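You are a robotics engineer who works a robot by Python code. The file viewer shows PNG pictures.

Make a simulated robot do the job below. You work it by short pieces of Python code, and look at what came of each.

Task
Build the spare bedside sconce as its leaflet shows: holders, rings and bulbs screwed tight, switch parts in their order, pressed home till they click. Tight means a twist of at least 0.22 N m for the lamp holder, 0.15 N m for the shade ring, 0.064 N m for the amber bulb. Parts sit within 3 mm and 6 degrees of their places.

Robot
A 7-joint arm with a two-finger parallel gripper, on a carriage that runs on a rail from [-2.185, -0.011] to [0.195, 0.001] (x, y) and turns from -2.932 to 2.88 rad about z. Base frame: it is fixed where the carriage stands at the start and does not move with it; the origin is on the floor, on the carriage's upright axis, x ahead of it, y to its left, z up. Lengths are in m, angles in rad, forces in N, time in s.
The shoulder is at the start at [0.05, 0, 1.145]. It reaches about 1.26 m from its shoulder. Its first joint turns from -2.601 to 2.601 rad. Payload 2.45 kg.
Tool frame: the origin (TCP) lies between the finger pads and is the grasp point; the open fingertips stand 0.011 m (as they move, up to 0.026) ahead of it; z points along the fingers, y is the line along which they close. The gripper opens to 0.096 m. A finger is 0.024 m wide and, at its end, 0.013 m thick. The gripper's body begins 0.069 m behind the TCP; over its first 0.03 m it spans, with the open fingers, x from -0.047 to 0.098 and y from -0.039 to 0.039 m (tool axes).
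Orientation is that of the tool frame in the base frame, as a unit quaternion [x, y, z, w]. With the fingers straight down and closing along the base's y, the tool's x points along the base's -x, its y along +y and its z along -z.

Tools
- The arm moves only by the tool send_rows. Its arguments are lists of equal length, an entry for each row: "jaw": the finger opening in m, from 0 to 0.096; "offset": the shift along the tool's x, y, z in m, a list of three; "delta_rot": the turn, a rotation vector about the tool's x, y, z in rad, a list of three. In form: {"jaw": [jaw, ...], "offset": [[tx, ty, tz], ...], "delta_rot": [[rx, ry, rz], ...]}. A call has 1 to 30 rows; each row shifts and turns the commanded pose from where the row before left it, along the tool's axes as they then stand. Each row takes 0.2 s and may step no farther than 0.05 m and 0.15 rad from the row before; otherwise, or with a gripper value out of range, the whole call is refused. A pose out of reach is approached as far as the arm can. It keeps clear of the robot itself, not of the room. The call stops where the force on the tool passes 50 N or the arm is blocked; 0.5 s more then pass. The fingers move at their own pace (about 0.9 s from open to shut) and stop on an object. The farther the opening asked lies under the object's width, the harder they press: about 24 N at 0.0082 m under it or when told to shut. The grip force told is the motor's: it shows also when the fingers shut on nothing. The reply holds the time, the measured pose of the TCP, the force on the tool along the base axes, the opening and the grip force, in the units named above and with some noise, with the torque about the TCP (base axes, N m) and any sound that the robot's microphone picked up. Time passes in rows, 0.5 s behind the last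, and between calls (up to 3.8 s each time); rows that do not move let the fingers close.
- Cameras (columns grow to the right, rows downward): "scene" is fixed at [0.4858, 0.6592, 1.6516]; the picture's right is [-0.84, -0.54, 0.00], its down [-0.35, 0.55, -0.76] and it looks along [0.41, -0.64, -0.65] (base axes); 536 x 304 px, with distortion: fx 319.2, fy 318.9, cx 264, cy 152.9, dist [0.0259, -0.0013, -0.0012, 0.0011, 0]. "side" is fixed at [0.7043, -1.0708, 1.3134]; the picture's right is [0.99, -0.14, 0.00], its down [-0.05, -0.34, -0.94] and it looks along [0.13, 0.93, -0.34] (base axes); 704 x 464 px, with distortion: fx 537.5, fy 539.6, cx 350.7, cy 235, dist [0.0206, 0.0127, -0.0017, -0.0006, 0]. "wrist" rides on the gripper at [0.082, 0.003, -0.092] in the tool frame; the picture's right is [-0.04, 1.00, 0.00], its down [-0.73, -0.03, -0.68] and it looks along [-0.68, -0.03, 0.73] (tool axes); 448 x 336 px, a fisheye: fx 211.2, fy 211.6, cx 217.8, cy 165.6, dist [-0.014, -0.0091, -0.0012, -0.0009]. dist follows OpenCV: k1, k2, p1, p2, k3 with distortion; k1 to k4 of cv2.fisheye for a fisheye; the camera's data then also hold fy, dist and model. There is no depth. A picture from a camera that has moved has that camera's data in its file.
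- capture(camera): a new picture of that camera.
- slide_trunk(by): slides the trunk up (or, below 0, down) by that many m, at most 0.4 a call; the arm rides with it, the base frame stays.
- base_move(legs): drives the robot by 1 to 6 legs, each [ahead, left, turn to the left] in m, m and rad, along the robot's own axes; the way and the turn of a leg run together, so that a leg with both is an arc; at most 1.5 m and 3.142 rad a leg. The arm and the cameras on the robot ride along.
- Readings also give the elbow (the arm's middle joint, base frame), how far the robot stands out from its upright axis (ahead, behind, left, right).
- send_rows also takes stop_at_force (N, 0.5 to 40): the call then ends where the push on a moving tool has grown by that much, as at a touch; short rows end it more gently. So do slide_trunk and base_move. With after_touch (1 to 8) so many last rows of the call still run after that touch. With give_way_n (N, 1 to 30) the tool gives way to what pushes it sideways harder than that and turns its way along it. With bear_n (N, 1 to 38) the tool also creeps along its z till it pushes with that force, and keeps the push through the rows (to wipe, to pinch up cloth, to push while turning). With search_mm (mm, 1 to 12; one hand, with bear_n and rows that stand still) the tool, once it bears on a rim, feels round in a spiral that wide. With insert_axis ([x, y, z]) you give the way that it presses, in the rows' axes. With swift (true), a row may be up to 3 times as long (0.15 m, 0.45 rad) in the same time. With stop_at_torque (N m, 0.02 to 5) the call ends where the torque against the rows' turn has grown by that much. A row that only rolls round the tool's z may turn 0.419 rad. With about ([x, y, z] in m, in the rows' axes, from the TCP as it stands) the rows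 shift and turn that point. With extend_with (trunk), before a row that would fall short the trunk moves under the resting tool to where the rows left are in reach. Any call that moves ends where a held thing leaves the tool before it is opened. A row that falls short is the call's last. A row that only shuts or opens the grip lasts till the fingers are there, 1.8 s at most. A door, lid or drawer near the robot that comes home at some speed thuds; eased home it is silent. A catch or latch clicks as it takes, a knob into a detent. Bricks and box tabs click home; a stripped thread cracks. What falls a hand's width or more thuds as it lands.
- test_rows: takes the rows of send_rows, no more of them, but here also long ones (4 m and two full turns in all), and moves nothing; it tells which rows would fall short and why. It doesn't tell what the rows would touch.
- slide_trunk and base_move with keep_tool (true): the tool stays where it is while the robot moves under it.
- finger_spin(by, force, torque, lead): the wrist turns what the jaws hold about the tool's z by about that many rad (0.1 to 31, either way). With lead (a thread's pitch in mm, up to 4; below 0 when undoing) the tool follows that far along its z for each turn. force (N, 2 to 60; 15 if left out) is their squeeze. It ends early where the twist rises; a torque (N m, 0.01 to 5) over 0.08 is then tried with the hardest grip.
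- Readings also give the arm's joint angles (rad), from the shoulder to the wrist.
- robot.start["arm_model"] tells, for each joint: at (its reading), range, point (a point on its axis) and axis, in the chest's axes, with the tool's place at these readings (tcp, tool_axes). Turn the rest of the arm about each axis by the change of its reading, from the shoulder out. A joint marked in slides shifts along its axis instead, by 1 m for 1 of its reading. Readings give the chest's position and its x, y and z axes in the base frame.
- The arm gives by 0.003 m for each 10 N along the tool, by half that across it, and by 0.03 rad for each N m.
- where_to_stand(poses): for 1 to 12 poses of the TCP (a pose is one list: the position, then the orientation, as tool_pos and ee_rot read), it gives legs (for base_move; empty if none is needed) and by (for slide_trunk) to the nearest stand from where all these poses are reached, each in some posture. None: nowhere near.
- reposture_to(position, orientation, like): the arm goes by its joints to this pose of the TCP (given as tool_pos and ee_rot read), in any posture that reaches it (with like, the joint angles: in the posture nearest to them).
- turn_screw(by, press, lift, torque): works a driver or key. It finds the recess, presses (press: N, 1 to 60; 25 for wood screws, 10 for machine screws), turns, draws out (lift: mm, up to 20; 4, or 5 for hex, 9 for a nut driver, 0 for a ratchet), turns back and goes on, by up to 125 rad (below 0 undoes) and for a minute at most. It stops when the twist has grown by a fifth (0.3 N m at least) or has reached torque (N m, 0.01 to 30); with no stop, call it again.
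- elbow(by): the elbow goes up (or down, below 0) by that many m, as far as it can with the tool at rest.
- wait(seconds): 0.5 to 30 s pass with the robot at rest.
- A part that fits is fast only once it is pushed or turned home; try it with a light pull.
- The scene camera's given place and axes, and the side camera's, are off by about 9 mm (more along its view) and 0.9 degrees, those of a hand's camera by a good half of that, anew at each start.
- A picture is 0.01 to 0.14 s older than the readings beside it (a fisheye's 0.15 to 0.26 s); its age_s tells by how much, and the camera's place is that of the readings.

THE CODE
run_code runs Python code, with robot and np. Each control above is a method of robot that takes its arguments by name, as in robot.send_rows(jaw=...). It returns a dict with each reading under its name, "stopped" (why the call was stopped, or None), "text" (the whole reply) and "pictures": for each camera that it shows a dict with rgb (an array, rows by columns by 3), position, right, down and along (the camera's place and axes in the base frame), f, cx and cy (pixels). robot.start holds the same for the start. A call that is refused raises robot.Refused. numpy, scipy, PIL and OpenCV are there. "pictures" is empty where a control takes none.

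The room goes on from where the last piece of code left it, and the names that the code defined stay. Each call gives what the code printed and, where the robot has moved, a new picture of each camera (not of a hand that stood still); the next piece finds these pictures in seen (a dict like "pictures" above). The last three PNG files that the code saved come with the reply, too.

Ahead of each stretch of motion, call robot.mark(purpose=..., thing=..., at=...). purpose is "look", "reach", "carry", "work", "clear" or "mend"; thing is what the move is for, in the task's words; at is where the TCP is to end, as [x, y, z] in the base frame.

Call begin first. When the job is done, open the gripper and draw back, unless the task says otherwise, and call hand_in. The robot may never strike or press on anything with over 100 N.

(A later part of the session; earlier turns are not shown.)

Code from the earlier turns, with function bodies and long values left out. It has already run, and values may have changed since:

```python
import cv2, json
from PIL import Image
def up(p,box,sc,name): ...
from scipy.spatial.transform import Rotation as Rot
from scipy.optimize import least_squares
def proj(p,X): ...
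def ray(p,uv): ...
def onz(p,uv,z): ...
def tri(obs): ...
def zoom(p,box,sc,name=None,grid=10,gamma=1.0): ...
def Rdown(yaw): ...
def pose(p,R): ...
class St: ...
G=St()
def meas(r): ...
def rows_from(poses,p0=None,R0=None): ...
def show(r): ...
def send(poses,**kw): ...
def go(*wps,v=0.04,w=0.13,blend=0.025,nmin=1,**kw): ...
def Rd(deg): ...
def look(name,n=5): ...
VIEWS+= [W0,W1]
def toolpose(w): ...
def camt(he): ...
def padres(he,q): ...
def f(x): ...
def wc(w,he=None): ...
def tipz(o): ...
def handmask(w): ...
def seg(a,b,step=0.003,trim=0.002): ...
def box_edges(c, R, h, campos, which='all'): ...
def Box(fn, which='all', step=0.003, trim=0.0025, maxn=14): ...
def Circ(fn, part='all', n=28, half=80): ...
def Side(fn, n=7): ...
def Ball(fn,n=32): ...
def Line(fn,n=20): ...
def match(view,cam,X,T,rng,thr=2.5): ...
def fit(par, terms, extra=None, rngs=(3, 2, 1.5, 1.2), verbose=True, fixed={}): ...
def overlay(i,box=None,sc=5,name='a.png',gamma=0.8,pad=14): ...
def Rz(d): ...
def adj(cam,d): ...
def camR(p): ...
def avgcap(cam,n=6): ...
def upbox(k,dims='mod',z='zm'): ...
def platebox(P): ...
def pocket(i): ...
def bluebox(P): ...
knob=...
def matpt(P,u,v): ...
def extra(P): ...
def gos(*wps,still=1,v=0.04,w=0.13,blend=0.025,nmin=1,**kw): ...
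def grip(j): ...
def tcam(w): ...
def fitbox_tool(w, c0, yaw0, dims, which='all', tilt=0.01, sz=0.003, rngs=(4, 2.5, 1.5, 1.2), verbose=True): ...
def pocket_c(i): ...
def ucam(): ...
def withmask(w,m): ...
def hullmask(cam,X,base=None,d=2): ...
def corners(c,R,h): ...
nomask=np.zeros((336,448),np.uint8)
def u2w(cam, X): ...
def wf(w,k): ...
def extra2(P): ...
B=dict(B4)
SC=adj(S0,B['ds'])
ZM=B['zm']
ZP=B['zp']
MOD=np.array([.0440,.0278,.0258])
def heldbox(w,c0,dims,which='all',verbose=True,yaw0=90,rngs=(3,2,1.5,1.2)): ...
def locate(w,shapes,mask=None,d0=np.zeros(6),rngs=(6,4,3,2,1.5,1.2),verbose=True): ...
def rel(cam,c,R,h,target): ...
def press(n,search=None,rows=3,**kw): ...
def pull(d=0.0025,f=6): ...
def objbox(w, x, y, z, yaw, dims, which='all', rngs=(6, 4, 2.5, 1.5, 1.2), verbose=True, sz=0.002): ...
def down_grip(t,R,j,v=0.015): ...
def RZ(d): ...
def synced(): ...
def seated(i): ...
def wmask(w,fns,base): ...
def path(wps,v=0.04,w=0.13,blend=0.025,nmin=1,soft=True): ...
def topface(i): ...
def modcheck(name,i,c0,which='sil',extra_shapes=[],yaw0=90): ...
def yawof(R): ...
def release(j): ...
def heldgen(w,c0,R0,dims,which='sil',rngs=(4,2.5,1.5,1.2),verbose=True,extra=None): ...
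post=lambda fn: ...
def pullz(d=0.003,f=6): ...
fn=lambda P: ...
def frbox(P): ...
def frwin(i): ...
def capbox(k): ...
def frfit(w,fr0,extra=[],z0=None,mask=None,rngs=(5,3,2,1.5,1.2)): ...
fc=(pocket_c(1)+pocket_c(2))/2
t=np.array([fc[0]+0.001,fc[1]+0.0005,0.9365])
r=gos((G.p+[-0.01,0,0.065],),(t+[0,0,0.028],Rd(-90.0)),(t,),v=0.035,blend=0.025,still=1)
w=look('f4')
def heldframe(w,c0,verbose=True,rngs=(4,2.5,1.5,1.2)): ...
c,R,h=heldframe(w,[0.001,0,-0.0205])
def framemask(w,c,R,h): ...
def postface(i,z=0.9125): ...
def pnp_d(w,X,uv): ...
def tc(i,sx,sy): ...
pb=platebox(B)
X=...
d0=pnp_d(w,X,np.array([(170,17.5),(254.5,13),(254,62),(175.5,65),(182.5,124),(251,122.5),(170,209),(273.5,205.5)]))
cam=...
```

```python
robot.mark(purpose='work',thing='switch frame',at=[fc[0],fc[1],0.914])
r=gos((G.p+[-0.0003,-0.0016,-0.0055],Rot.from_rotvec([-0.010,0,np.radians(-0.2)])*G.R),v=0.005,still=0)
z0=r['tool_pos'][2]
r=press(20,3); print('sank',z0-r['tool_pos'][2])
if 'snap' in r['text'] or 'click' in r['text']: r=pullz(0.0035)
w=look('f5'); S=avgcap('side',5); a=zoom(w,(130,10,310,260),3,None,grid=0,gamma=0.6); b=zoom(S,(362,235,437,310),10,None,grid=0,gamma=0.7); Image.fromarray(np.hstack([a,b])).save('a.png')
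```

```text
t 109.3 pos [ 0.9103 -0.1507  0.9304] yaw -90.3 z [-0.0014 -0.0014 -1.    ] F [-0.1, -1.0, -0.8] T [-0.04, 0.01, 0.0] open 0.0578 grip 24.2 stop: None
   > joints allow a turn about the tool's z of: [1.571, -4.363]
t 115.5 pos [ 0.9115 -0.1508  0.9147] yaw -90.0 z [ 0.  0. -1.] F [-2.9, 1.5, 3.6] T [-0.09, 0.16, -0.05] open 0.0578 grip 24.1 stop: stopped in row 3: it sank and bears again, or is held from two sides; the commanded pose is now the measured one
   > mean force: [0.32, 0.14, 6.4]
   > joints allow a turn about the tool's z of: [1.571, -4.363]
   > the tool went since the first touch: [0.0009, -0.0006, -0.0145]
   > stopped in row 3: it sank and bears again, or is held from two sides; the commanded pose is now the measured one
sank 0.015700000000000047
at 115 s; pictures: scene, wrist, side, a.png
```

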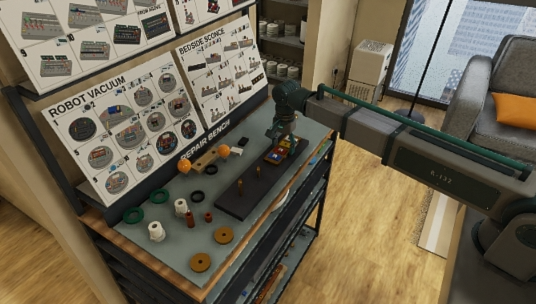

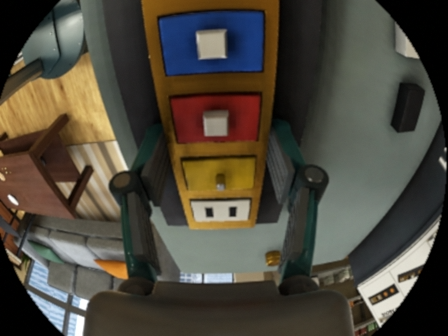

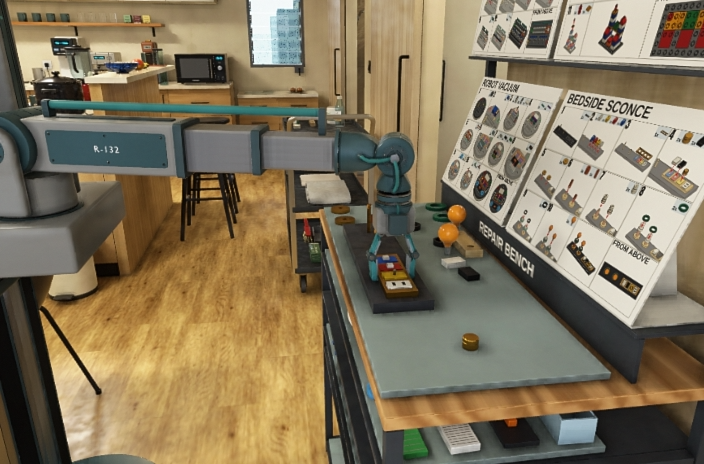

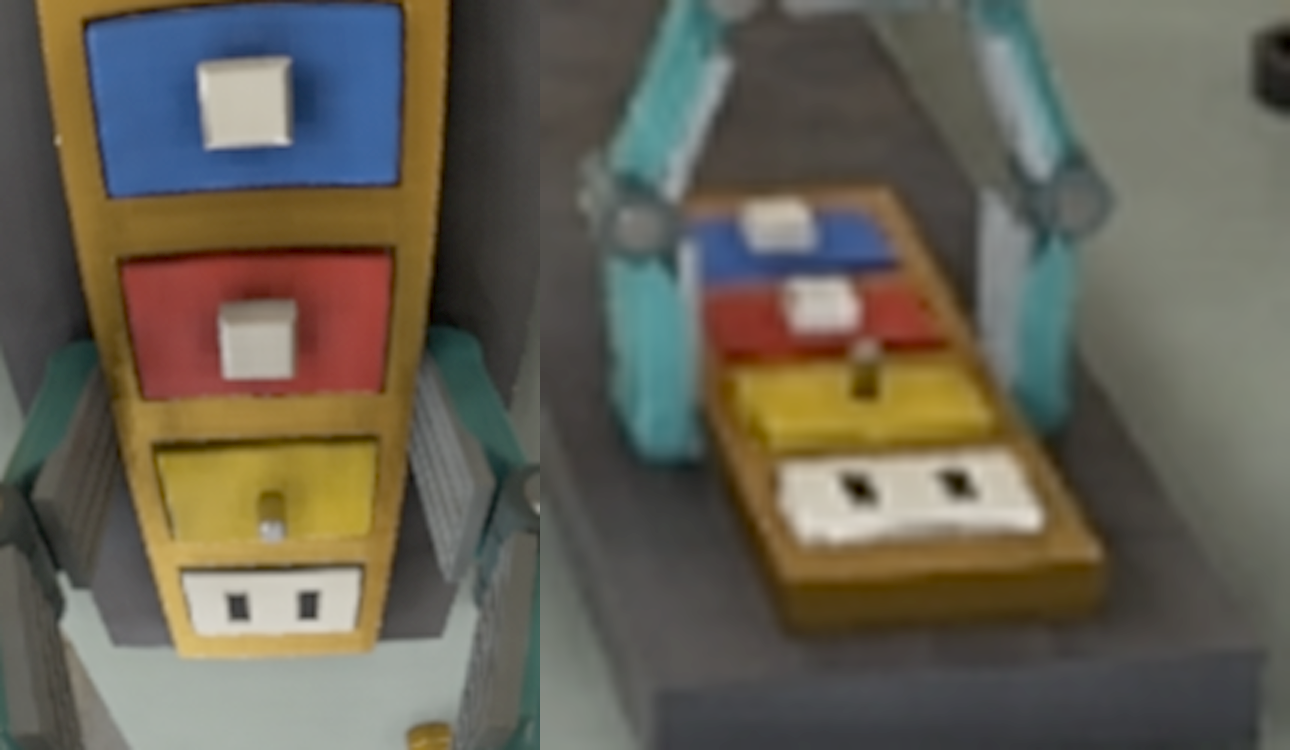

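```python
U=ucam(); RR=lambda P:Rz(P['yaw'])@Rot.from_rotvec([P['t'][0],P['t'][1],0]).as_matrix()
fb=lambda P:(P['c'],RR(P),B['frd']/2)
P=fit(dict(c=(c,.002),yaw=(90.,.7),t=([0,0],[.015,.005])),[(w,lambda P:U,[Box(fb,'sil',step=.005,maxn=30)])],rngs=(2,1.5,1.2)); c2_,R2_,h2_=fb(P)
cam=locate(w,[Box(platebox,step=0.006,trim=0.004,maxn=40),Box(capbox('cb'),'sil'),postface(2),postface(3)]+knob,handmask(w),d0=np.array([0,.003,-.001,0,0,0]),rngs=(3,2,1.5,1.2))
overlay(0,(110,0,420,270),3,'a.png',gamma=0.6); e,yw,upv=rel(cam,c2_,R2_,h2_,np.array([fc[0],fc[1],ZP]))
sm=np.zeros(S['rgb'].shape[:2],np.uint8); sm[:282]=1
P=fit(dict(c=([fc[0],fc[1],ZP+.006],[.001,.0003,.003]),yaw=(-.2,.2),t=([0,0],[.001,.005])),[(withmask(S,sm),lambda P:SC,[Box(fb,'all',step=.003,maxn=30)])],rngs=(2,1.5,1.2)); print('bottom-plate',P['c'][2]-B['frd'][2]/2-ZP)
overlay(0,(362,250,437,310),10,'b.png',gamma=0.6)
```

```text
c [-0.0024  0.0001 -0.0168] +- [0.0007 0.0001 0.0002]
yaw 89.9482 +- 0.0573
t [0.0005 0.002 ] +- [0.0031 0.0045]
med|e| [(0.11, 55)]
d [ 0.      0.0039 -0.0009 -0.0007 -0.0012  0.0052] +- [0.0002 0.0001 0.0002 0.0011 0.0013 0.001 ]
med|e| [(0.2, 102)]
bottom-target mm [0.1 2.8 2.3] yaw 0.07 up [0.0006 0.0003 1.    ] tcp [ 0.9102 -0.1482  0.9139]
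c [ 0.911  -0.1487  0.8947] +- [0.0003 0.0003 0.0002]
yaw -0.1944 +- 0.1877
t [ 0.     -0.0019] +- [0.001  0.0046]
med|e| [(0.15, 70)]
bottom-plate -0.00020252625303573968
at 115 s; pictures: a.png, b.png
```

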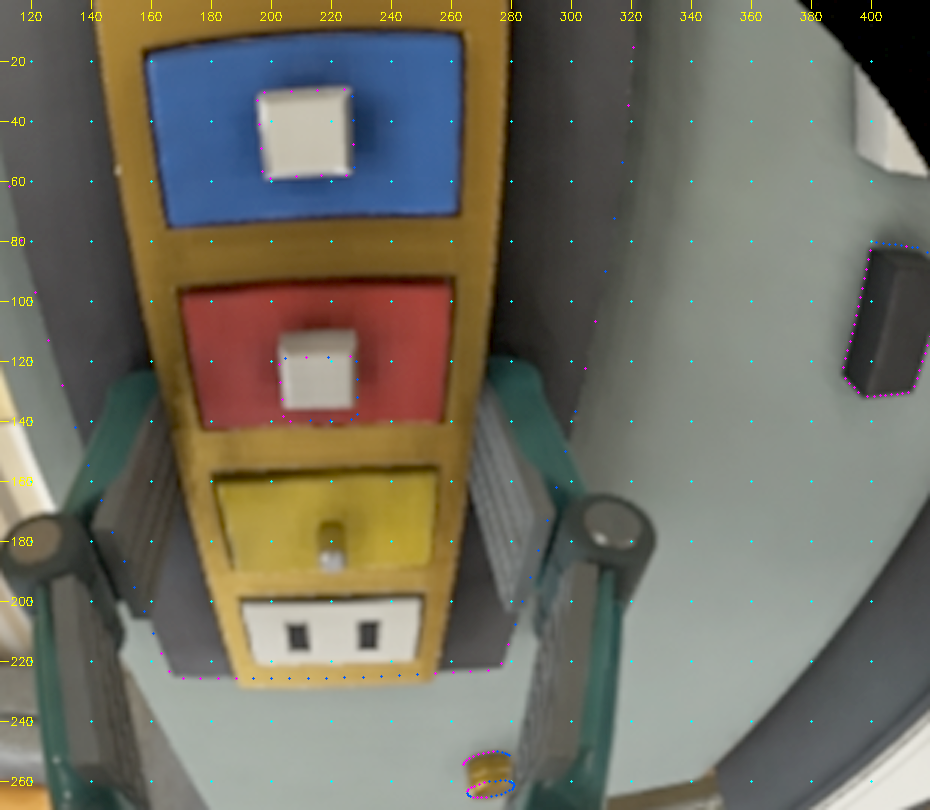

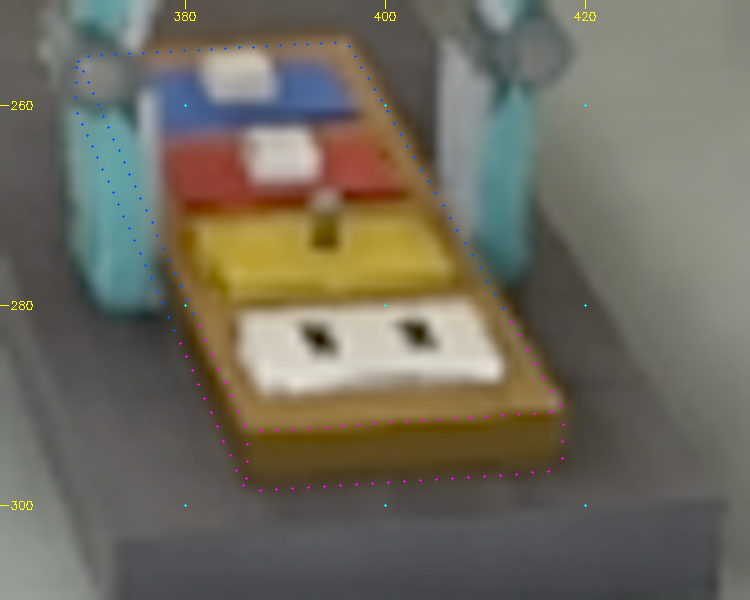

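```python
r=pullz(0.004,5)
```

```text
t 116.7 pos [ 0.9113 -0.1507  0.9147] yaw -90.1 z [ 0.  0. -1.] F [-1.0, 1.1, -2.2] T [-0.02, 0.07, -0.04] open 0.0578 grip 24.0 stop: stopped in row 4: the force on the tool changed by as much as was asked; the commanded pose now lies on the row's line, as far along as the tool got
   > mean force: [-1.95, 1.87, -6.56]
   > joints allow a turn about the tool's z of: [1.571, -4.363]
   > heard: snap
   > stopped in row 4: the force on the tool changed by as much as was asked; the commanded pose now lies on the row's line, as far along as the tool got
at 117 s; pictures: scene, wrist, side
```

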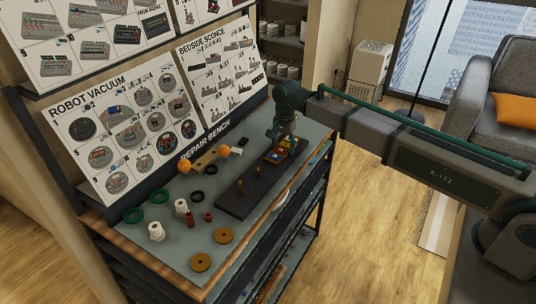

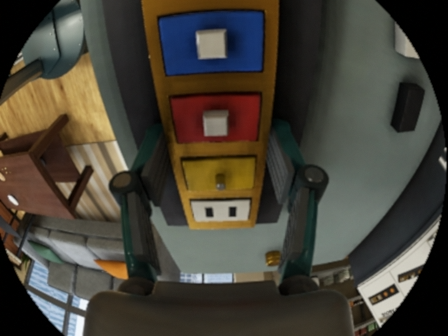

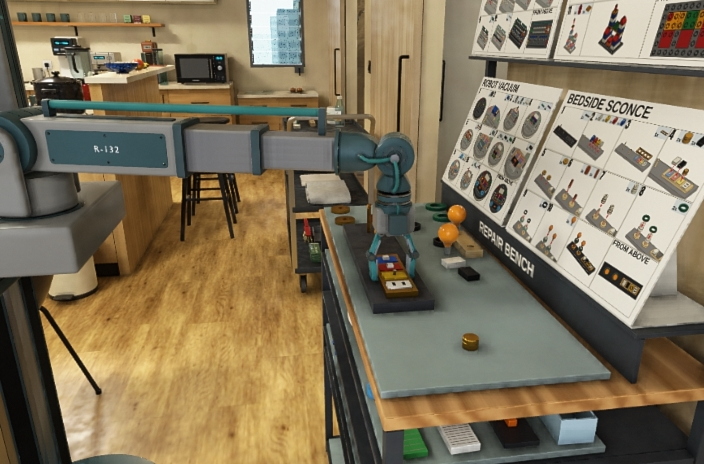

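```python
robot.mark(purpose='clear',thing='switch frame',at=list(G.p+[0,0,0.035]))
r=release(0.068); G.p=meas(r)[0]
kx,ky=B['knob'][:2]
robot.mark(purpose='reach',thing='dimmer knob',at=[kx,ky,0.90])
r=gos((G.p+[0,0,0.04],Rd(-90)),([kx-0.005,ky+0.015,0.955],Rd(-90),0.042),([kx,ky-0.002,0.922],),still=1)
def cylshapes(cf,rad,hh,hole=None,bottom=True,side=True):
    # cf(P): centre of the foot
    Z=np.array([0,0,1.])
    sh=[Circ(lambda P:(cf(P)+Z*hh(P),rad(P)),n=36)]
    if bottom: sh.append(Circ(lambda P:(cf(P),rad(P)),'near',n=36,half=70))
    if side: sh.append(Side(lambda P:(cf(P),cf(P)+Z*hh(P),rad(P)),n=4))
    if hole: sh.append(Circ(lambda P:(cf(P)+Z*hh(P),hole(P)),n=20))
    return sh
def objcyl(w,x,y,z,rad,hh,hole=None,rngs=(6,4,2.5,1.5,1.2),sz=0.002,free=False,mask=None,**kw):
    cam=wc(w); s=0.0015 if free else 1e-5; v=w if mask is None else withmask(w,mask)
    P=fit(dict(c=([x,y,z],[.004,.004,sz]),r=(rad,s),h=(hh,s),ri=(hole or 0.,s)),[(v,lambda P:cam,cylshapes(lambda P:P['c'],lambda P:P['r'],lambda P:P['h'],(lambda P:P['ri']) if hole else None,**kw))],rngs=rngs,verbose=False)
    p,R=toolpose(w); print('foot - tcp',np.round((P['c']-p)*1e3,1),'r,h,ri',np.round([P['r']*1e3,P['h']*1e3,P['ri']*1e3],1),'foot',P['c']); return P['c']-p
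w=look('k1'); d=objcyl(w,kx,ky,ZM,0.0123,0.0163); overlay(0,sc=6)
```

```text
t 117.3 pos [ 0.9116 -0.1509  0.9149] yaw -90.1 z [ 0.  0. -1.] F [-0.6, 0.3, 0.7] T [0.01, 0.04, 0.01] open 0.0673 grip 0.0 stop: None
   > mean force: [-0.53, 0.23, -0.38]
   > joints allow a turn about the tool's z of: [1.571, -4.363]
t 120.3 pos [ 0.9839 -0.3854  0.9229] yaw -90.1 z [ 0.  0. -1.] F [0.7, -0.6, -0.2] T [0.01, 0.03, -0.03] open 0.0414 grip 0.1 stop: None
   > joints allow a turn about the tool's z of: [1.92, -4.014]
foot - tcp [  0.7   0.6 -52.7] r,h,ri [12.3 16.3  0. ] foot [ 0.9843 -0.3859  0.87  ]
at 120 s; pictures: scene, wrist, side, a.png
```

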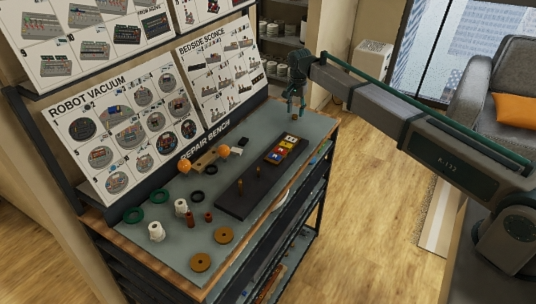

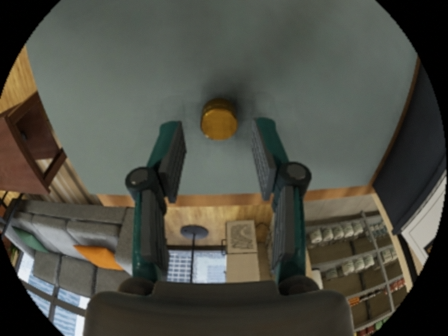

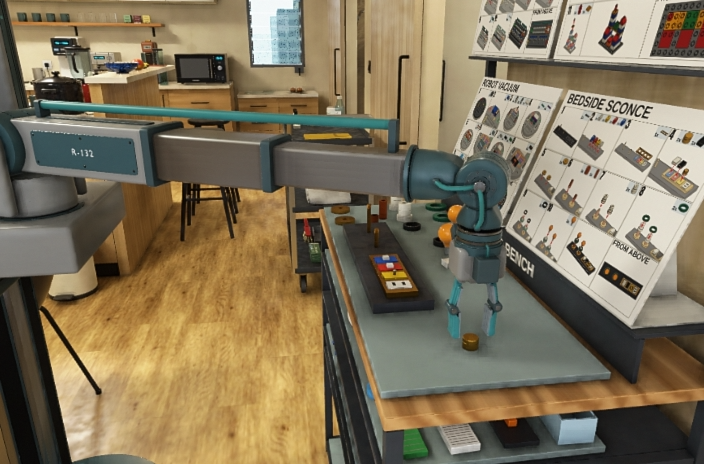

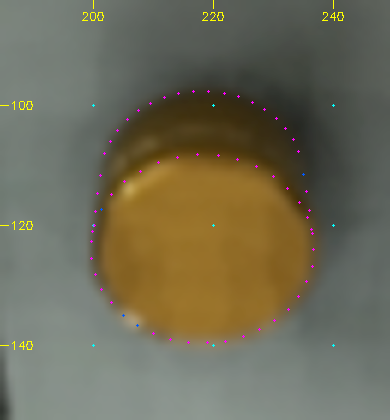

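```python
r=down_grip(G.p+[d[0],d[1]*0.5,d[2]+0.031],G.R,0.012)
assert 0.02<r['opening']<0.028
t=pocket_c(1)*[1,1,0]+[0.001,-0.0025,0.950]
robot.mark(purpose='carry',thing='dimmer knob',at=[t[0],t[1],0.936])
r=gos((G.p+[-0.005,0.01,0.06],),(t+[0,-0.004,0.018],),(t,),v=0.035,blend=0.02,still=1)
def heldcyl(w,c0,rad,hh,hole=None,rngs=(4,2.5,1.5,1.2),free=False,mask=None,**kw):
    U=ucam(); s=0.001 if free else 1e-5; v=w if mask is None else withmask(w,mask)
    P=fit(dict(c=(c0,[.003,.0007,.002]),r=(rad,s),h=(hh,s),ri=(hole or 0.,s)),[(v,lambda P:U,cylshapes(lambda P:P['c'],lambda P:P['r'],lambda P:P['h'],(lambda P:P['ri']) if hole else None,**kw))],rngs=rngs,verbose=False)
    print('held foot',np.round(P['c']*1e3,1),'r,h,ri',np.round([P['r']*1e3,P['h']*1e3,P['ri']*1e3],1)); return P['c']
def cylpts(c,rad,hh): return np.array([np.array(c)+[rad*np.cos(a),rad*np.sin(a),z] for a in np.linspace(0,6.283,24) for z in (0,hh)])
def frseat(P): return (np.array([fc[0],fc[1],ZP+B['frd'][2]/2]),Rz(P['pl'][2]),B['frd']/2)
w=look('k2'); c=heldcyl(w,[0,0,-.031],.0123,.0163,mask=nomask); a=overlay(0,(180,90,260,170),5,None)
SW=[Box(platebox,step=0.006,trim=0.004,maxn=40),Box(frseat,'sil',step=.005,maxn=30)]
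cam=locate(w,SW+[topface(i) for i in range(4)],hullmask(U,cylpts(c,.0123,.0163),handmask(w)),d0=np.array([0,.003,0,0,0,0]),rngs=(4,3,2,1.5,1.2)); b=overlay(0,(130,10,330,210),4,None,gamma=0.6)
Image.fromarray(a).save('a.png'); Image.fromarray(b).save('b.png')
print('foot-target',(u2w(cam,c)[0]-(pocket_c(1)*[1,1,0]+[0,0,.9045]))*1e3, u2w(cam,np.zeros(3)))
```

```text
t 122.1 pos [ 0.9859 -0.3873  0.9008] yaw -90.1 z [ 0.0014  0.0014 -1.    ] F [0.4, -0.1, 1.1] T [0.02, -0.02, 0.01] open 0.0242 grip 23.8 stop: None
   > joints allow a turn about the tool's z of: [1.92, -4.014]
t 125.1 pos [ 0.9097 -0.1715  0.9508] yaw -90.1 z [ 0.  0. -1.] F [0.4, -0.7, -0.5] T [0.04, 0.04, 0.01] open 0.0242 grip 23.3 stop: None
   > joints allow a turn about the tool's z of: [1.571, -4.189]
held foot [ -1.6  -0.2 -30.1] r,h,ri [12.3 16.3  0. ]
d [ 0.0023  0.0043  0.0001 -0.0082  0.0166  0.0032] +- [0.0005 0.0003 0.0003 0.0022 0.004  0.002 ]
med|e| [(0.26, 118)]
foot-target [ 0.2912  1.8102 15.4325] [[ 0.9111 -0.1684  0.95  ]]
at 125 s; pictures: scene, wrist, side, a.png, b.png
```

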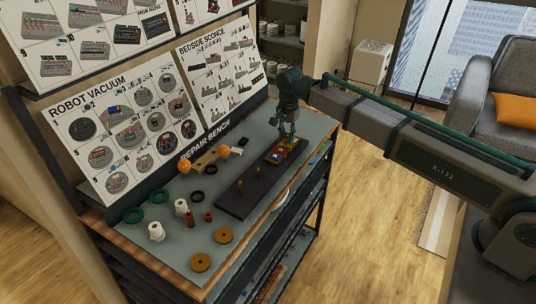

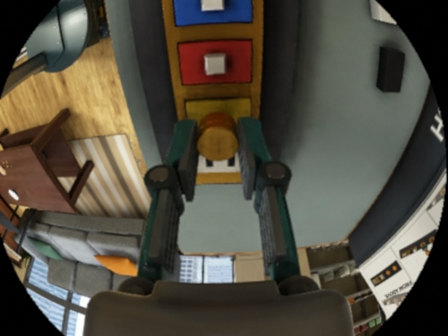

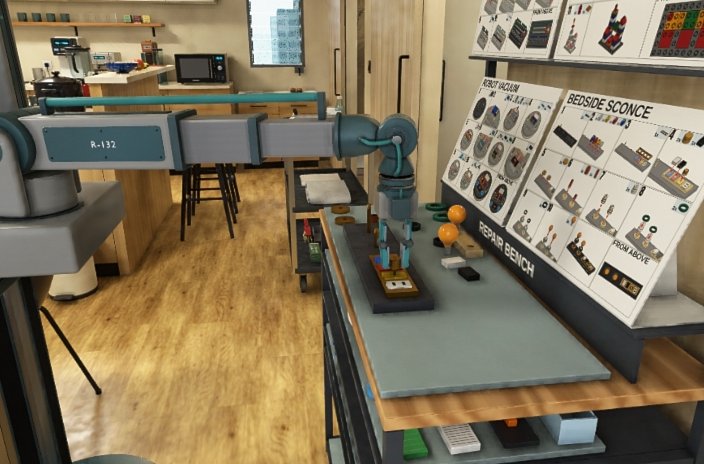

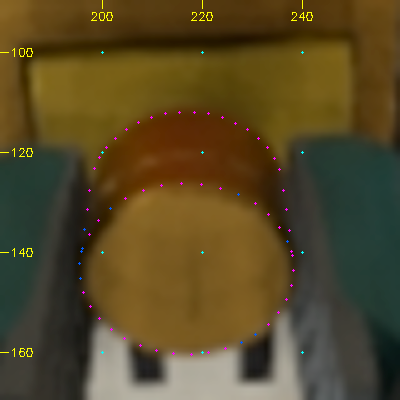

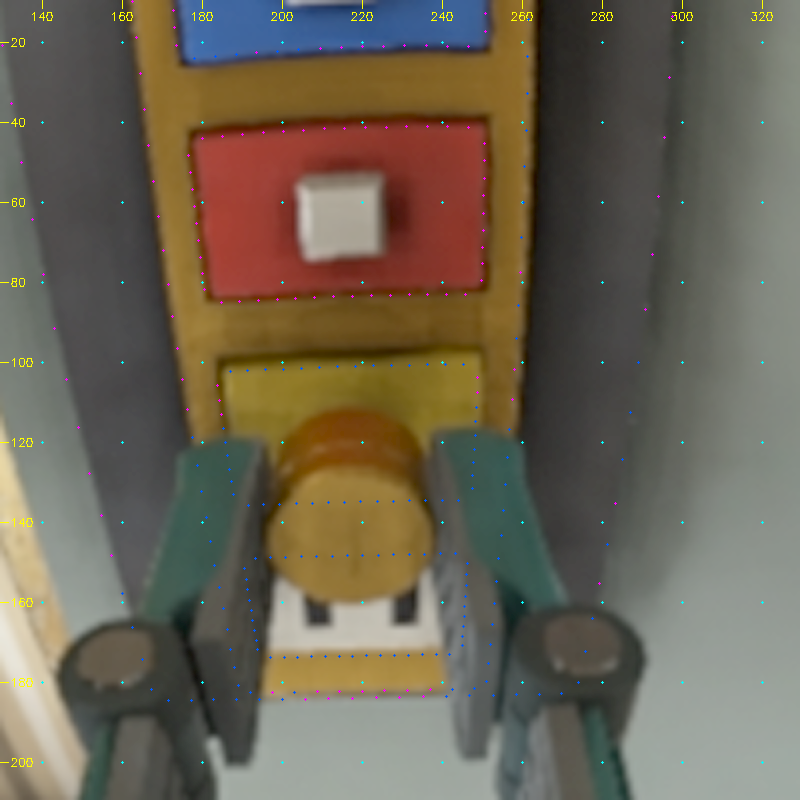

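```python
robot.mark(purpose='work',thing='dimmer knob',at=[t[0],t[1],0.935])
r=send([(G.p+[0,-0.0018,-0.003],G.R,G.jaw)]); z0=r['tool_pos'][2]
r=press(18,3); print('sank',z0-r['tool_pos'][2])
if z0-r['tool_pos'][2]>0.008: r=pullz(0.0035,5)
w=look('k3'); S=avgcap('side',5); a=zoom(w,(150,60,290,200),4,None,grid=0,gamma=0.6); b=zoom(S,(367,245,423,301),10,None,grid=0,gamma=0.7); Image.fromarray(np.hstack([a,b])).save('a.png')
```

```text
t 125.8 pos [ 0.91   -0.174   0.9456] yaw -90.1 z [ 0.  0. -1.] F [-0.5, -0.1, -0.4] T [-0.03, -0.03, -0.03] open 0.0242 grip 23.3 stop: None
   > joints allow a turn about the tool's z of: [1.571, -4.189]
t 128.7 pos [ 0.91   -0.1731  0.9335] yaw -90.0 z [ 0.0014  0.0014 -1.    ] F [-1.9, 0.6, 1.9] T [0.02, 0.05, 0.02] open 0.0242 grip 23.7 stop: stopped in row 3: it sank and bears again, or is held from two sides; the commanded pose is now the measured one
   > mean force: [0.97, 0.04, 5.0]
   > joints allow a turn about the tool's z of: [1.571, -4.189]
   > the tool went since the first touch: [-0.0001, -0.0003, -0.0022]
   > heard: snap
   > stopped in row 3: it sank and bears again, or is held from two sides; the commanded pose is now the measured one
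sank 0.0121
t 129.9 pos [ 0.9103 -0.1742  0.9355] yaw -90.0 z [ 0.0014  0.0014 -1.    ] F [-0.2, 1.0, 1.8] T [0.01, 0.01, 0.03] open 0.0242 grip 24.0 stop: stopped in row 4: the force on the tool changed by as much as was asked; the commanded pose now lies on the row's line, as far along as the tool got
   > mean force: [-1.37, 1.09, -4.27]
   > joints allow a turn about the tool's z of: [1.571, -4.189]
   > heard: pop
   > stopped in row 4: the force on the tool changed by as much as was asked; the commanded pose now lies on the row's line, as far along as the tool got
at 130 s; pictures: scene, wrist, side, a.png
```

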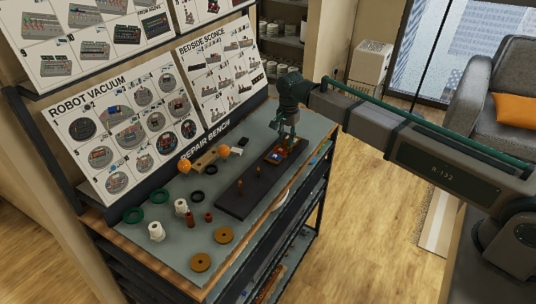

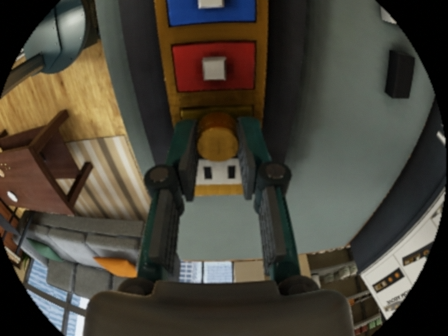

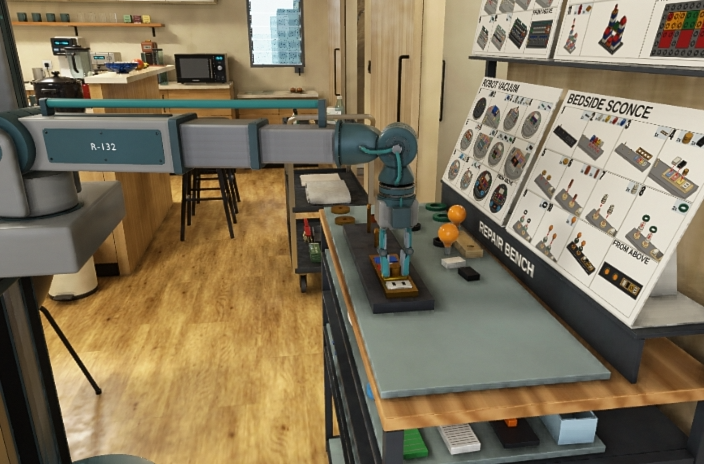

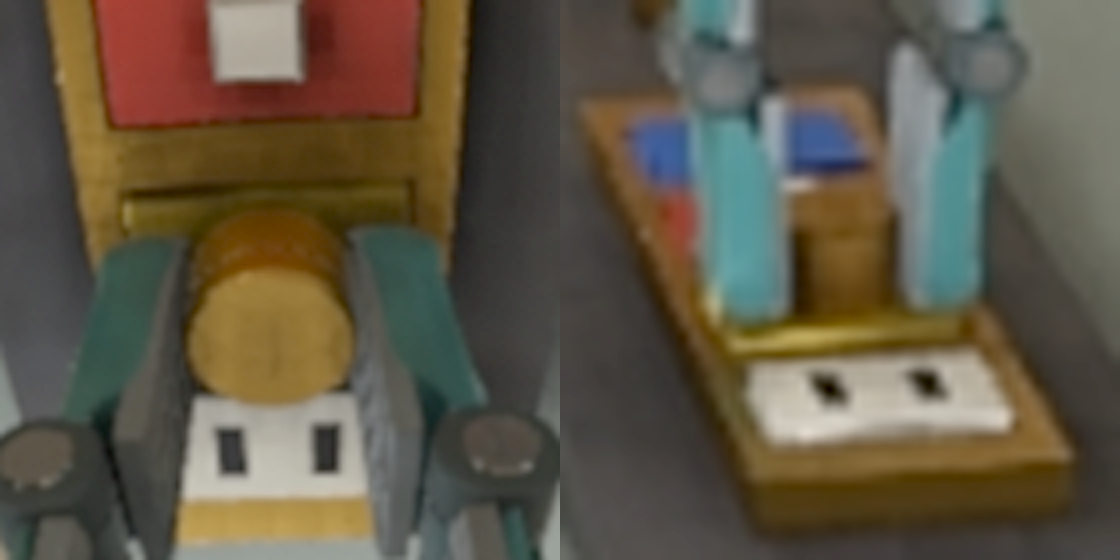

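```python
robot.mark(purpose='mend',thing='dimmer knob',at=[t[0],t[1],0.9335])
r=gos((G.p+[0,0,0.010],),v=0.01,still=0); z0=r['tool_pos'][2]
r=press(18,3); print('sank',z0-r['tool_pos'][2])
```

```text
t 130.9 pos [ 0.9104 -0.1737  0.9433] yaw -90.0 z [ 0.0014  0.0014 -1.    ] F [1.1, 0.4, 0.3] T [0.01, 0.01, -0.01] open 0.0242 grip 24.0 stop: None
   > joints allow a turn about the tool's z of: [1.571, -4.189]
t 133.4 pos [ 0.9122 -0.1729  0.934 ] yaw -90.0 z [ 0.      0.0028 -1.    ] F [-2.4, 1.1, 2.5] T [0.0, 0.02, 0.05] open 0.0242 grip 23.9 stop: stopped in row 3: it sank and bears again, or is held from two sides; the commanded pose is now the measured one
   > mean force: [0.26, 0.14, 5.05]
   > joints allow a turn about the tool's z of: [1.571, -4.189]
   > the tool went since the first touch: [-0.0001, 0.0003, -0.0014]
   > heard: snap
   > stopped in row 3: it sank and bears again, or is held from two sides; the commanded pose is now the measured one
sank 0.009299999999999975
at 133 s; pictures: scene, wrist, side
```

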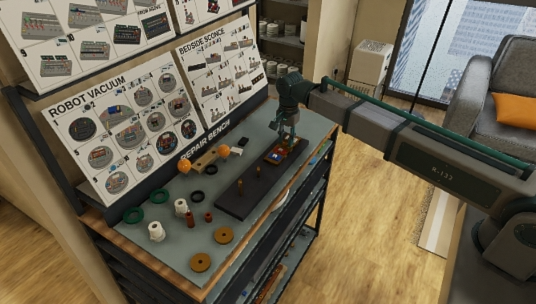

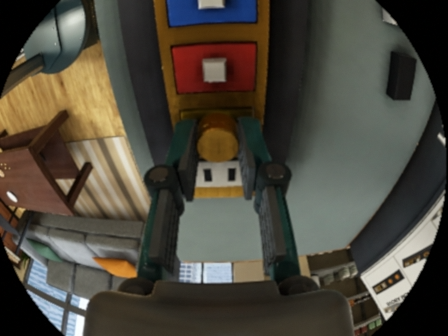

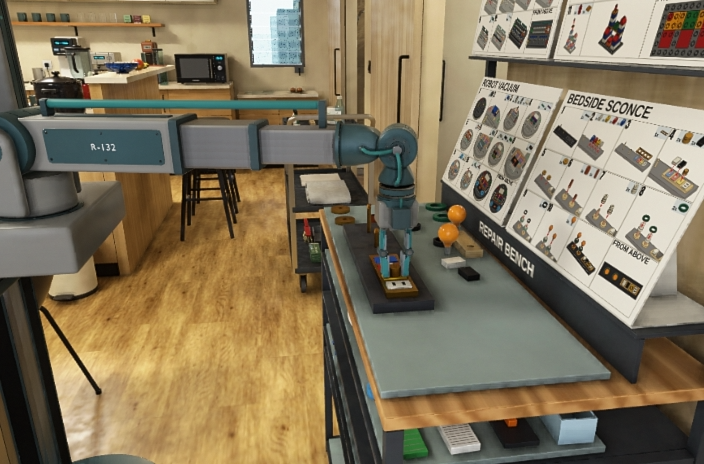

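```python
robot.mark(purpose='work',thing='dimmer knob',at=list(G.p))
r=pullz(0.0015,2.5)
assert 'pop' not in r['text']
robot.mark(purpose='clear',thing='dimmer knob',at=list(G.p+[0,0,0.03]))
r=release(0.040); G.p=meas(r)[0]
assert 'pop' not in r['text']
print(B['cb'],B['cw'])
```

```text
t 134.5 pos [ 0.9122 -0.173   0.934 ] yaw -90.0 z [ 0.0028  0.0028 -1.    ] F [-0.4, 1.1, -0.5] T [0.04, 0.01, 0.01] open 0.0242 grip 23.9 stop: stopped in row 3: the force on the tool changed by as much as was asked; the commanded pose now lies on the row's line, as far along as the tool got
   > joints allow a turn about the tool's z of: [1.571, -4.189]
   > stopped in row 3: the force on the tool changed by as much as was asked; the commanded pose now lies on the row's line, as far along as the tool got
t 135.3 pos [ 0.9122 -0.173   0.9341] yaw -90.0 z [ 0.0028  0.0028 -1.    ] F [0.8, -0.3, 0.4] T [0.03, 0.01, 0.05] open 0.0397 grip 0.0 stop: None
   > mean force: [-0.12, 0.38, -0.02]
   > joints allow a turn about the tool's z of: [1.571, -4.189]
[ 1.0762 -0.124  97.9684] [ 1.0643 -0.0607  8.5421]
at 135 s; pictures: scene, wrist, side
```

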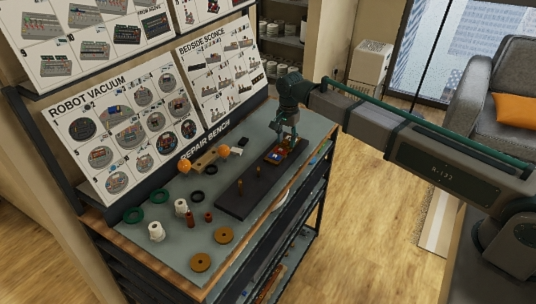

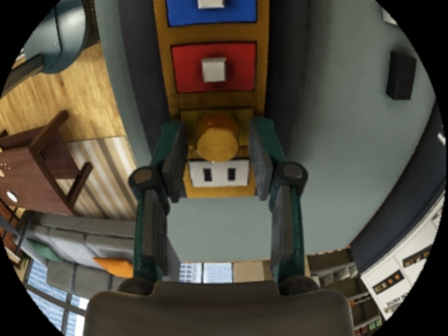

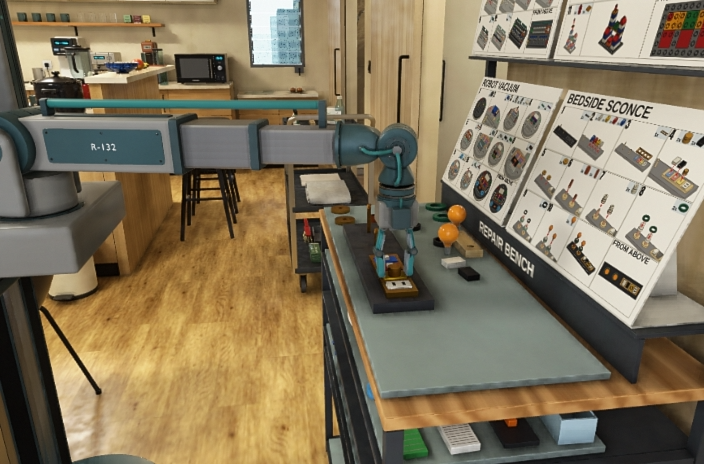

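```python
cbx,cby,cba=B['cb']; CAP=np.array(B['cap'])
robot.mark(purpose='reach',thing='black rocker cap',at=[cbx,cby,0.897])
r=gos((G.p+[0,0,0.03],),([cbx-0.01,cby-0.002,0.955],Rd(cba-90),0.056),([cbx,cby-0.002,0.922],),still=1)
w=look('cb1'); d,dy=objbox(w,cbx,cby-.002,ZM+CAP[2]/2,cba,CAP,'sil'); overlay(0)
```

```text
t 139.8 pos [ 1.0742 -0.1273  0.9217] yaw 8.0 z [-0.0041  0.0017 -1.    ] F [0.1, 0.1, 0.3] T [-0.01, 0.02, 0.03] open 0.0557 grip 0.1 stop: None
   > joints allow a turn about the tool's z of: [3.142, -2.618]
c [ 1.0793 -0.1287  0.8736] +- [0.0003 0.0001 0.0004]
yaw 98.6358 +- 0.5071
med|e| [(0.21, 52)]
object - tcp [  2.8  -0.8 -49.2] yaw rel 180.74614688677534
at 140 s; pictures: scene, wrist, side, a.png
```

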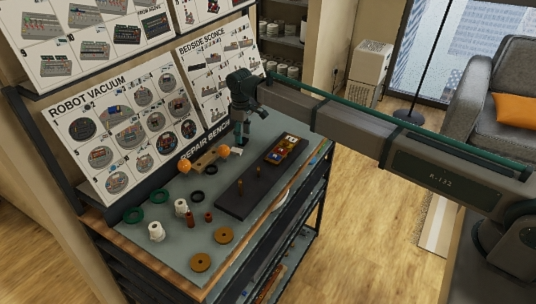

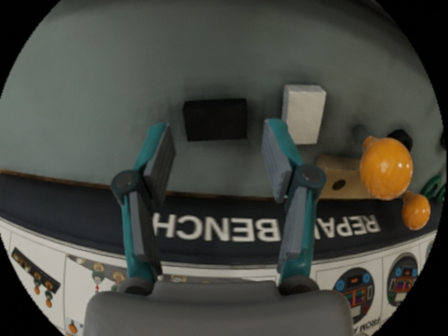

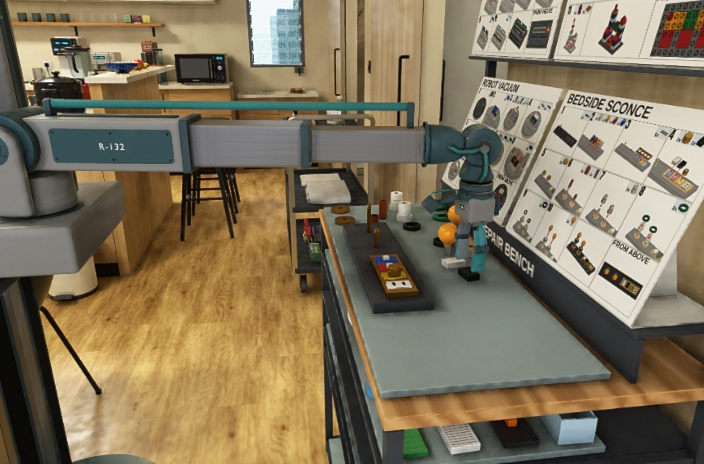

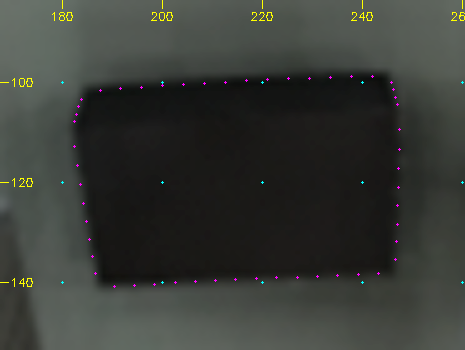

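```python
r=down_grip(G.p+[0.0018,-0.0006,-0.0238],RZ(0.6)*G.R,0.032)
assert 0.040<r['opening']<0.047
t=pocket_c(2)*[1,1,0]+[0.001,-0.0025,0.9125+0.004+0.029]
robot.mark(purpose='carry',thing='black rocker cap',at=[t[0],t[1],0.933])
r=gos((G.p+[-0.005,0,0.05],),(t+[0.005,0,0.02],Rd(89.8)),(t,),v=0.035,blend=0.02,still=1)
def capcheck(name,i,c0,vis):
    w=look(name); c,R,h=heldbox(w,c0,CAP,'sil',verbose=False); a=overlay(0,(165,90,270,175),5,None,gamma=0.6)
    m=hullmask(U,corners(c,R,h),handmask(w),d=1); cw_=wc(w)
    m=hullmask(cw_,cylpts(pocket_c(1)*[1,1,0]+[0,-.003,.9045],.013,.017),m,d=3)
    cam=locate(w,SW+[topface(k) for k in vis],m,d0=np.array([0,.003,0,0,0,0]),rngs=(4,3,2,1.5,1.2)); b=overlay(0,(130,10,310,240),4,None,gamma=0.6)
    Image.fromarray(a).save('a.png'); Image.fromarray(b).save('b.png'); print('held',c)
    return (w,c)+rel(cam,c,R,h,pocket_c(i)*[1,1,0]+[0,0,.9045])
w,c,e,yw,upv=capcheck('cb2',2,[0,0,-.0225],[0,1,2,3])
```

```text
t 141.6 pos [ 1.0758 -0.1281  0.8982] yaw 8.5 z [-0.0063  0.0035 -1.    ] F [0.0, 0.5, -0.7] T [-0.01, 0.0, -0.01] open 0.0427 grip 24.0 stop: None
   > joints allow a turn about the tool's z of: [3.316, -2.618]
t 145.9 pos [ 0.9101 -0.1332  0.9446] yaw 89.8 z [-0.0028  0.0028 -1.    ] F [-0.6, -0.2, 0.0] T [-0.01, -0.03, 0.02] open 0.0427 grip 24.0 stop: None
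   > joints allow a turn about the tool's z of: [4.712, -1.222]
d [0.0014 0.0009 0.     0.0005 0.0032 0.0018] +- [0.0005 0.0002 0.0003 0.0012 0.0038 0.0007]
med|e| [(0.22, 166)]
held [ 0.0002  0.     -0.0231]
bottom-target mm [-1.  -1.3 10.5] yaw 0.25 up [ 0.0041 -0.0039  1.    ] tcp [ 0.9095 -0.1301  0.9442]
at 146 s; pictures: scene, wrist, side, a.png, b.png
```

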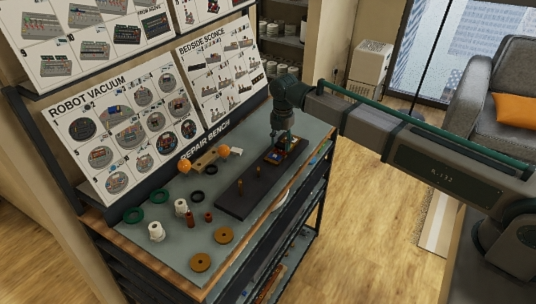

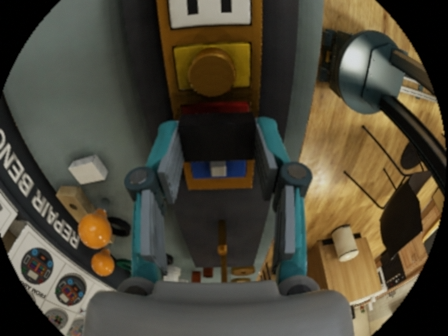

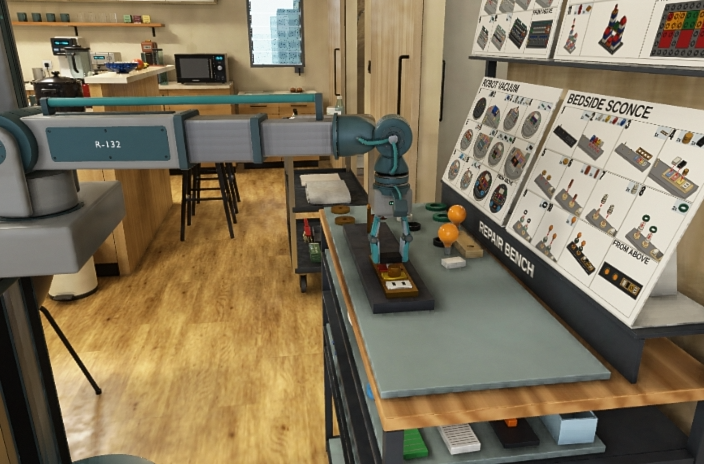

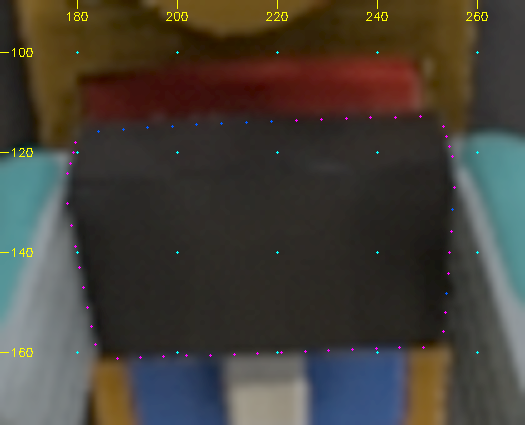

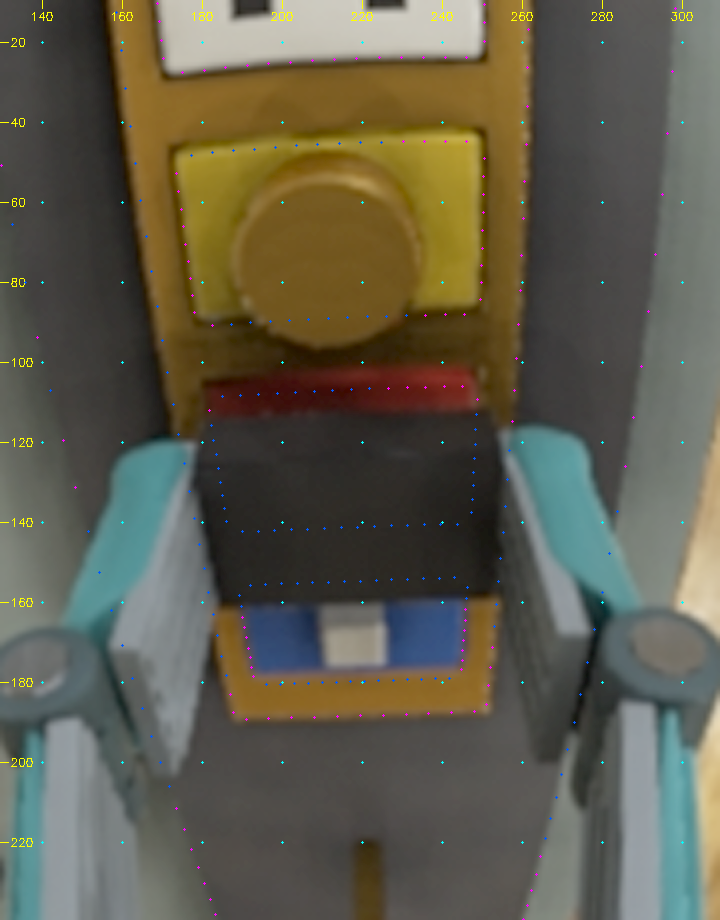

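```python
V={v['name']:v for v in VIEWS}
def mtop(i): return Box(lambda P:(np.array([P['sw'][0],P['sw'][1],P['zt']-.001])+Rz(P['sw'][2])@[0,(i-1.5)*P['pitch'],0],Rz(P['sw'][2]),np.array([P['md'][0]/2,P['md'][1]/2,.001])),'rect')
def frseat(P): return (np.array([P['sw'][0],P['sw'][1],ZP+B['frd'][2]/2]),Rz(P['sw'][2]),np.array([P['fd'][0],P['fd'][1],B['frd'][2]])/2)
SW=[Box(platebox,step=0.006,trim=0.004,maxn=40),Box(frseat,'sil',step=.005,maxn=30)]
k2=V['k2']; f5=V['f5']
mk2=hullmask(U,cylpts([-.0016,0,-.0301],.0123,.0163),handmask(k2)); c_,R_,h_=heldbox(w,c,CAP,'sil',verbose=False)
mcb=hullmask(w['cam'],cylpts(pocket_c(1)*[1,1,0]+[0,0,.9035],.0123,.0163),hullmask(U,corners(c_,R_,h_),handmask(w),d=1),d=1)
Q=fit(dict(sw=([fc[0],fc[1],-.2],[.0005,.0005,.1]),zt=(.903,.002),pitch=(.0403,.0003),md=([.044,.0278],.0005),fd=([.0576,.1804],.001),a=(k2['d']*[1,1,1,0,0,1],[.002]*3+[.005]*3),b=(w['d'],[.002]*3+[.005]*3),c=(f5['d'],[.002]*3+[.005]*3)),
 [(withmask(k2,mk2),lambda P:adj(wc(k2),P['a']),SW+[mtop(i) for i in range(4)]+[Box(capbox('cb'),'sil')]),(withmask(w,mcb),lambda P:adj(wc(w),P['b']),SW+[mtop(i) for i in range(4)]+[Box(capbox('cw'),'sil')]),(f5,lambda P:adj(wc(f5),P['c']),SW+[mtop(i) for i in range(4)]+[Box(capbox('cb'),'sil')]+knob)],fixed=B,rngs=(3,2,1.5,1.2))
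B.update({k:Q[k] for k in ('sw','zt','pitch','md','fd')})
def top_c(i): return np.array([B['sw'][0],B['sw'][1],B['zt']])+Rz(B['sw'][2])@[0,(i-1.5)*B['pitch'],0]
cam=adj(wc(w),Q['b']); e,yw,upv=rel(cam,c_,R_,h_,top_c(2)); overlay(1,(130,10,310,240),3,'a.png',gamma=0.6)
```

```text
sw [ 0.9102 -0.148  -0.126 ] +- [0.0001 0.0002 0.0508]
zt 0.9032 +- 0.0003
pitch 0.0401 +- 0.0001
md [0.0437 0.028 ] +- [0.0001 0.0001]
fd [0.059  0.1822] +- [0.0001 0.0005]
a [-0.0008  0.0042  0.001  -0.0036 -0.0024  0.0006] +- [0.0003 0.0003 0.0002 0.002  0.0016 0.0012]
b [ 0.      0.0023  0.0001  0.0005 -0.0053  0.002 ] +- [0.0003 0.0003 0.0002 0.0011 0.0015 0.0007]
c [ 0.      0.0048 -0.0011 -0.0019 -0.002   0.0025] +- [0.0002 0.0002 0.0002 0.0009 0.0012 0.0009]
med|e| [(0.16, 203), (0.21, 250), (0.16, 319)]
bottom-target mm [-1.3 -0.4 11.8] yaw 0.26 up [-0.0044 -0.004   1.    ] tcp [ 0.9088 -0.1287  0.9442]
at 146 s; pictures: a.png
```

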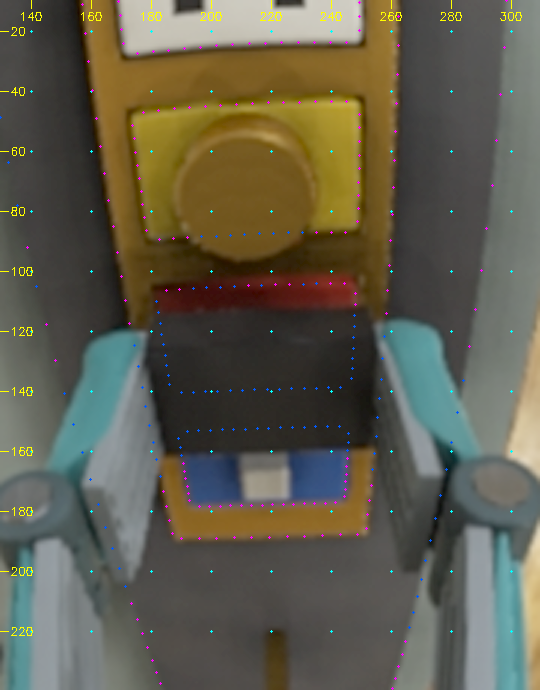

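```python
robot.mark(purpose='work',thing='black rocker cap',at=[t[0],t[1],0.932])
r=send([(G.p+[0.0013,0.0010,-0.002],RZ(-0.35)*G.R,G.jaw)]); z0=r['tool_pos'][2]
r=press(16,3); print('sank',z0-r['tool_pos'][2])
if 'snap' in r['text']: r=pullz(0.0018,3)
w=look('cb3'); S=avgcap('side',5); a=zoom(w,(150,60,290,200),4,None,grid=0,gamma=0.6); b=zoom(S,(367,245,423,301),10,None,grid=0,gamma=0.7); Image.fromarray(np.hstack([a,b])).save('a.png')
```

```text
t 146.5 pos [ 0.9115 -0.1308  0.9419] yaw 89.4 z [-0.0028  0.     -1.    ] F [0.3, -0.1, -0.7] T [-0.01, -0.01, -0.01] open 0.0427 grip 24.3 stop: None
   > joints allow a turn about the tool's z of: [4.712, -1.222]
t 149.3 pos [ 0.9108 -0.1293  0.9314] yaw 89.4 z [-0.0028  0.     -1.    ] F [-0.2, 3.0, 3.7] T [0.05, 0.0, 0.04] open 0.0427 grip 24.0 stop: stopped in row 3: it sank and bears again, or is held from two sides; the commanded pose is now the measured one
   > mean force: [0.33, 1.77, 3.61]
   > joints allow a turn about the tool's z of: [4.712, -1.222]
   > the tool went since the first touch: [0.0003, 0.0007, -0.0009]
   > heard: snap
   > stopped in row 3: it sank and bears again, or is held from two sides; the commanded pose is now the measured one
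sank 0.010499999999999954
t 150.5 pos [ 0.911  -0.1293  0.9315] yaw 89.4 z [-0.0028  0.     -1.    ] F [-0.6, -0.5, -1.1] T [0.04, 0.02, 0.03] open 0.0427 grip 24.0 stop: stopped in row 3: the force on the tool changed by as much as was asked; the commanded pose now lies on the row's line, as far along as the tool got
   > joints allow a turn about the tool's z of: [4.712, -1.222]
   > stopped in row 3: the force on the tool changed by as much as was asked; the commanded pose now lies on the row's line, as far along as the tool got
at 150 s; pictures: scene, wrist, side, a.png
```

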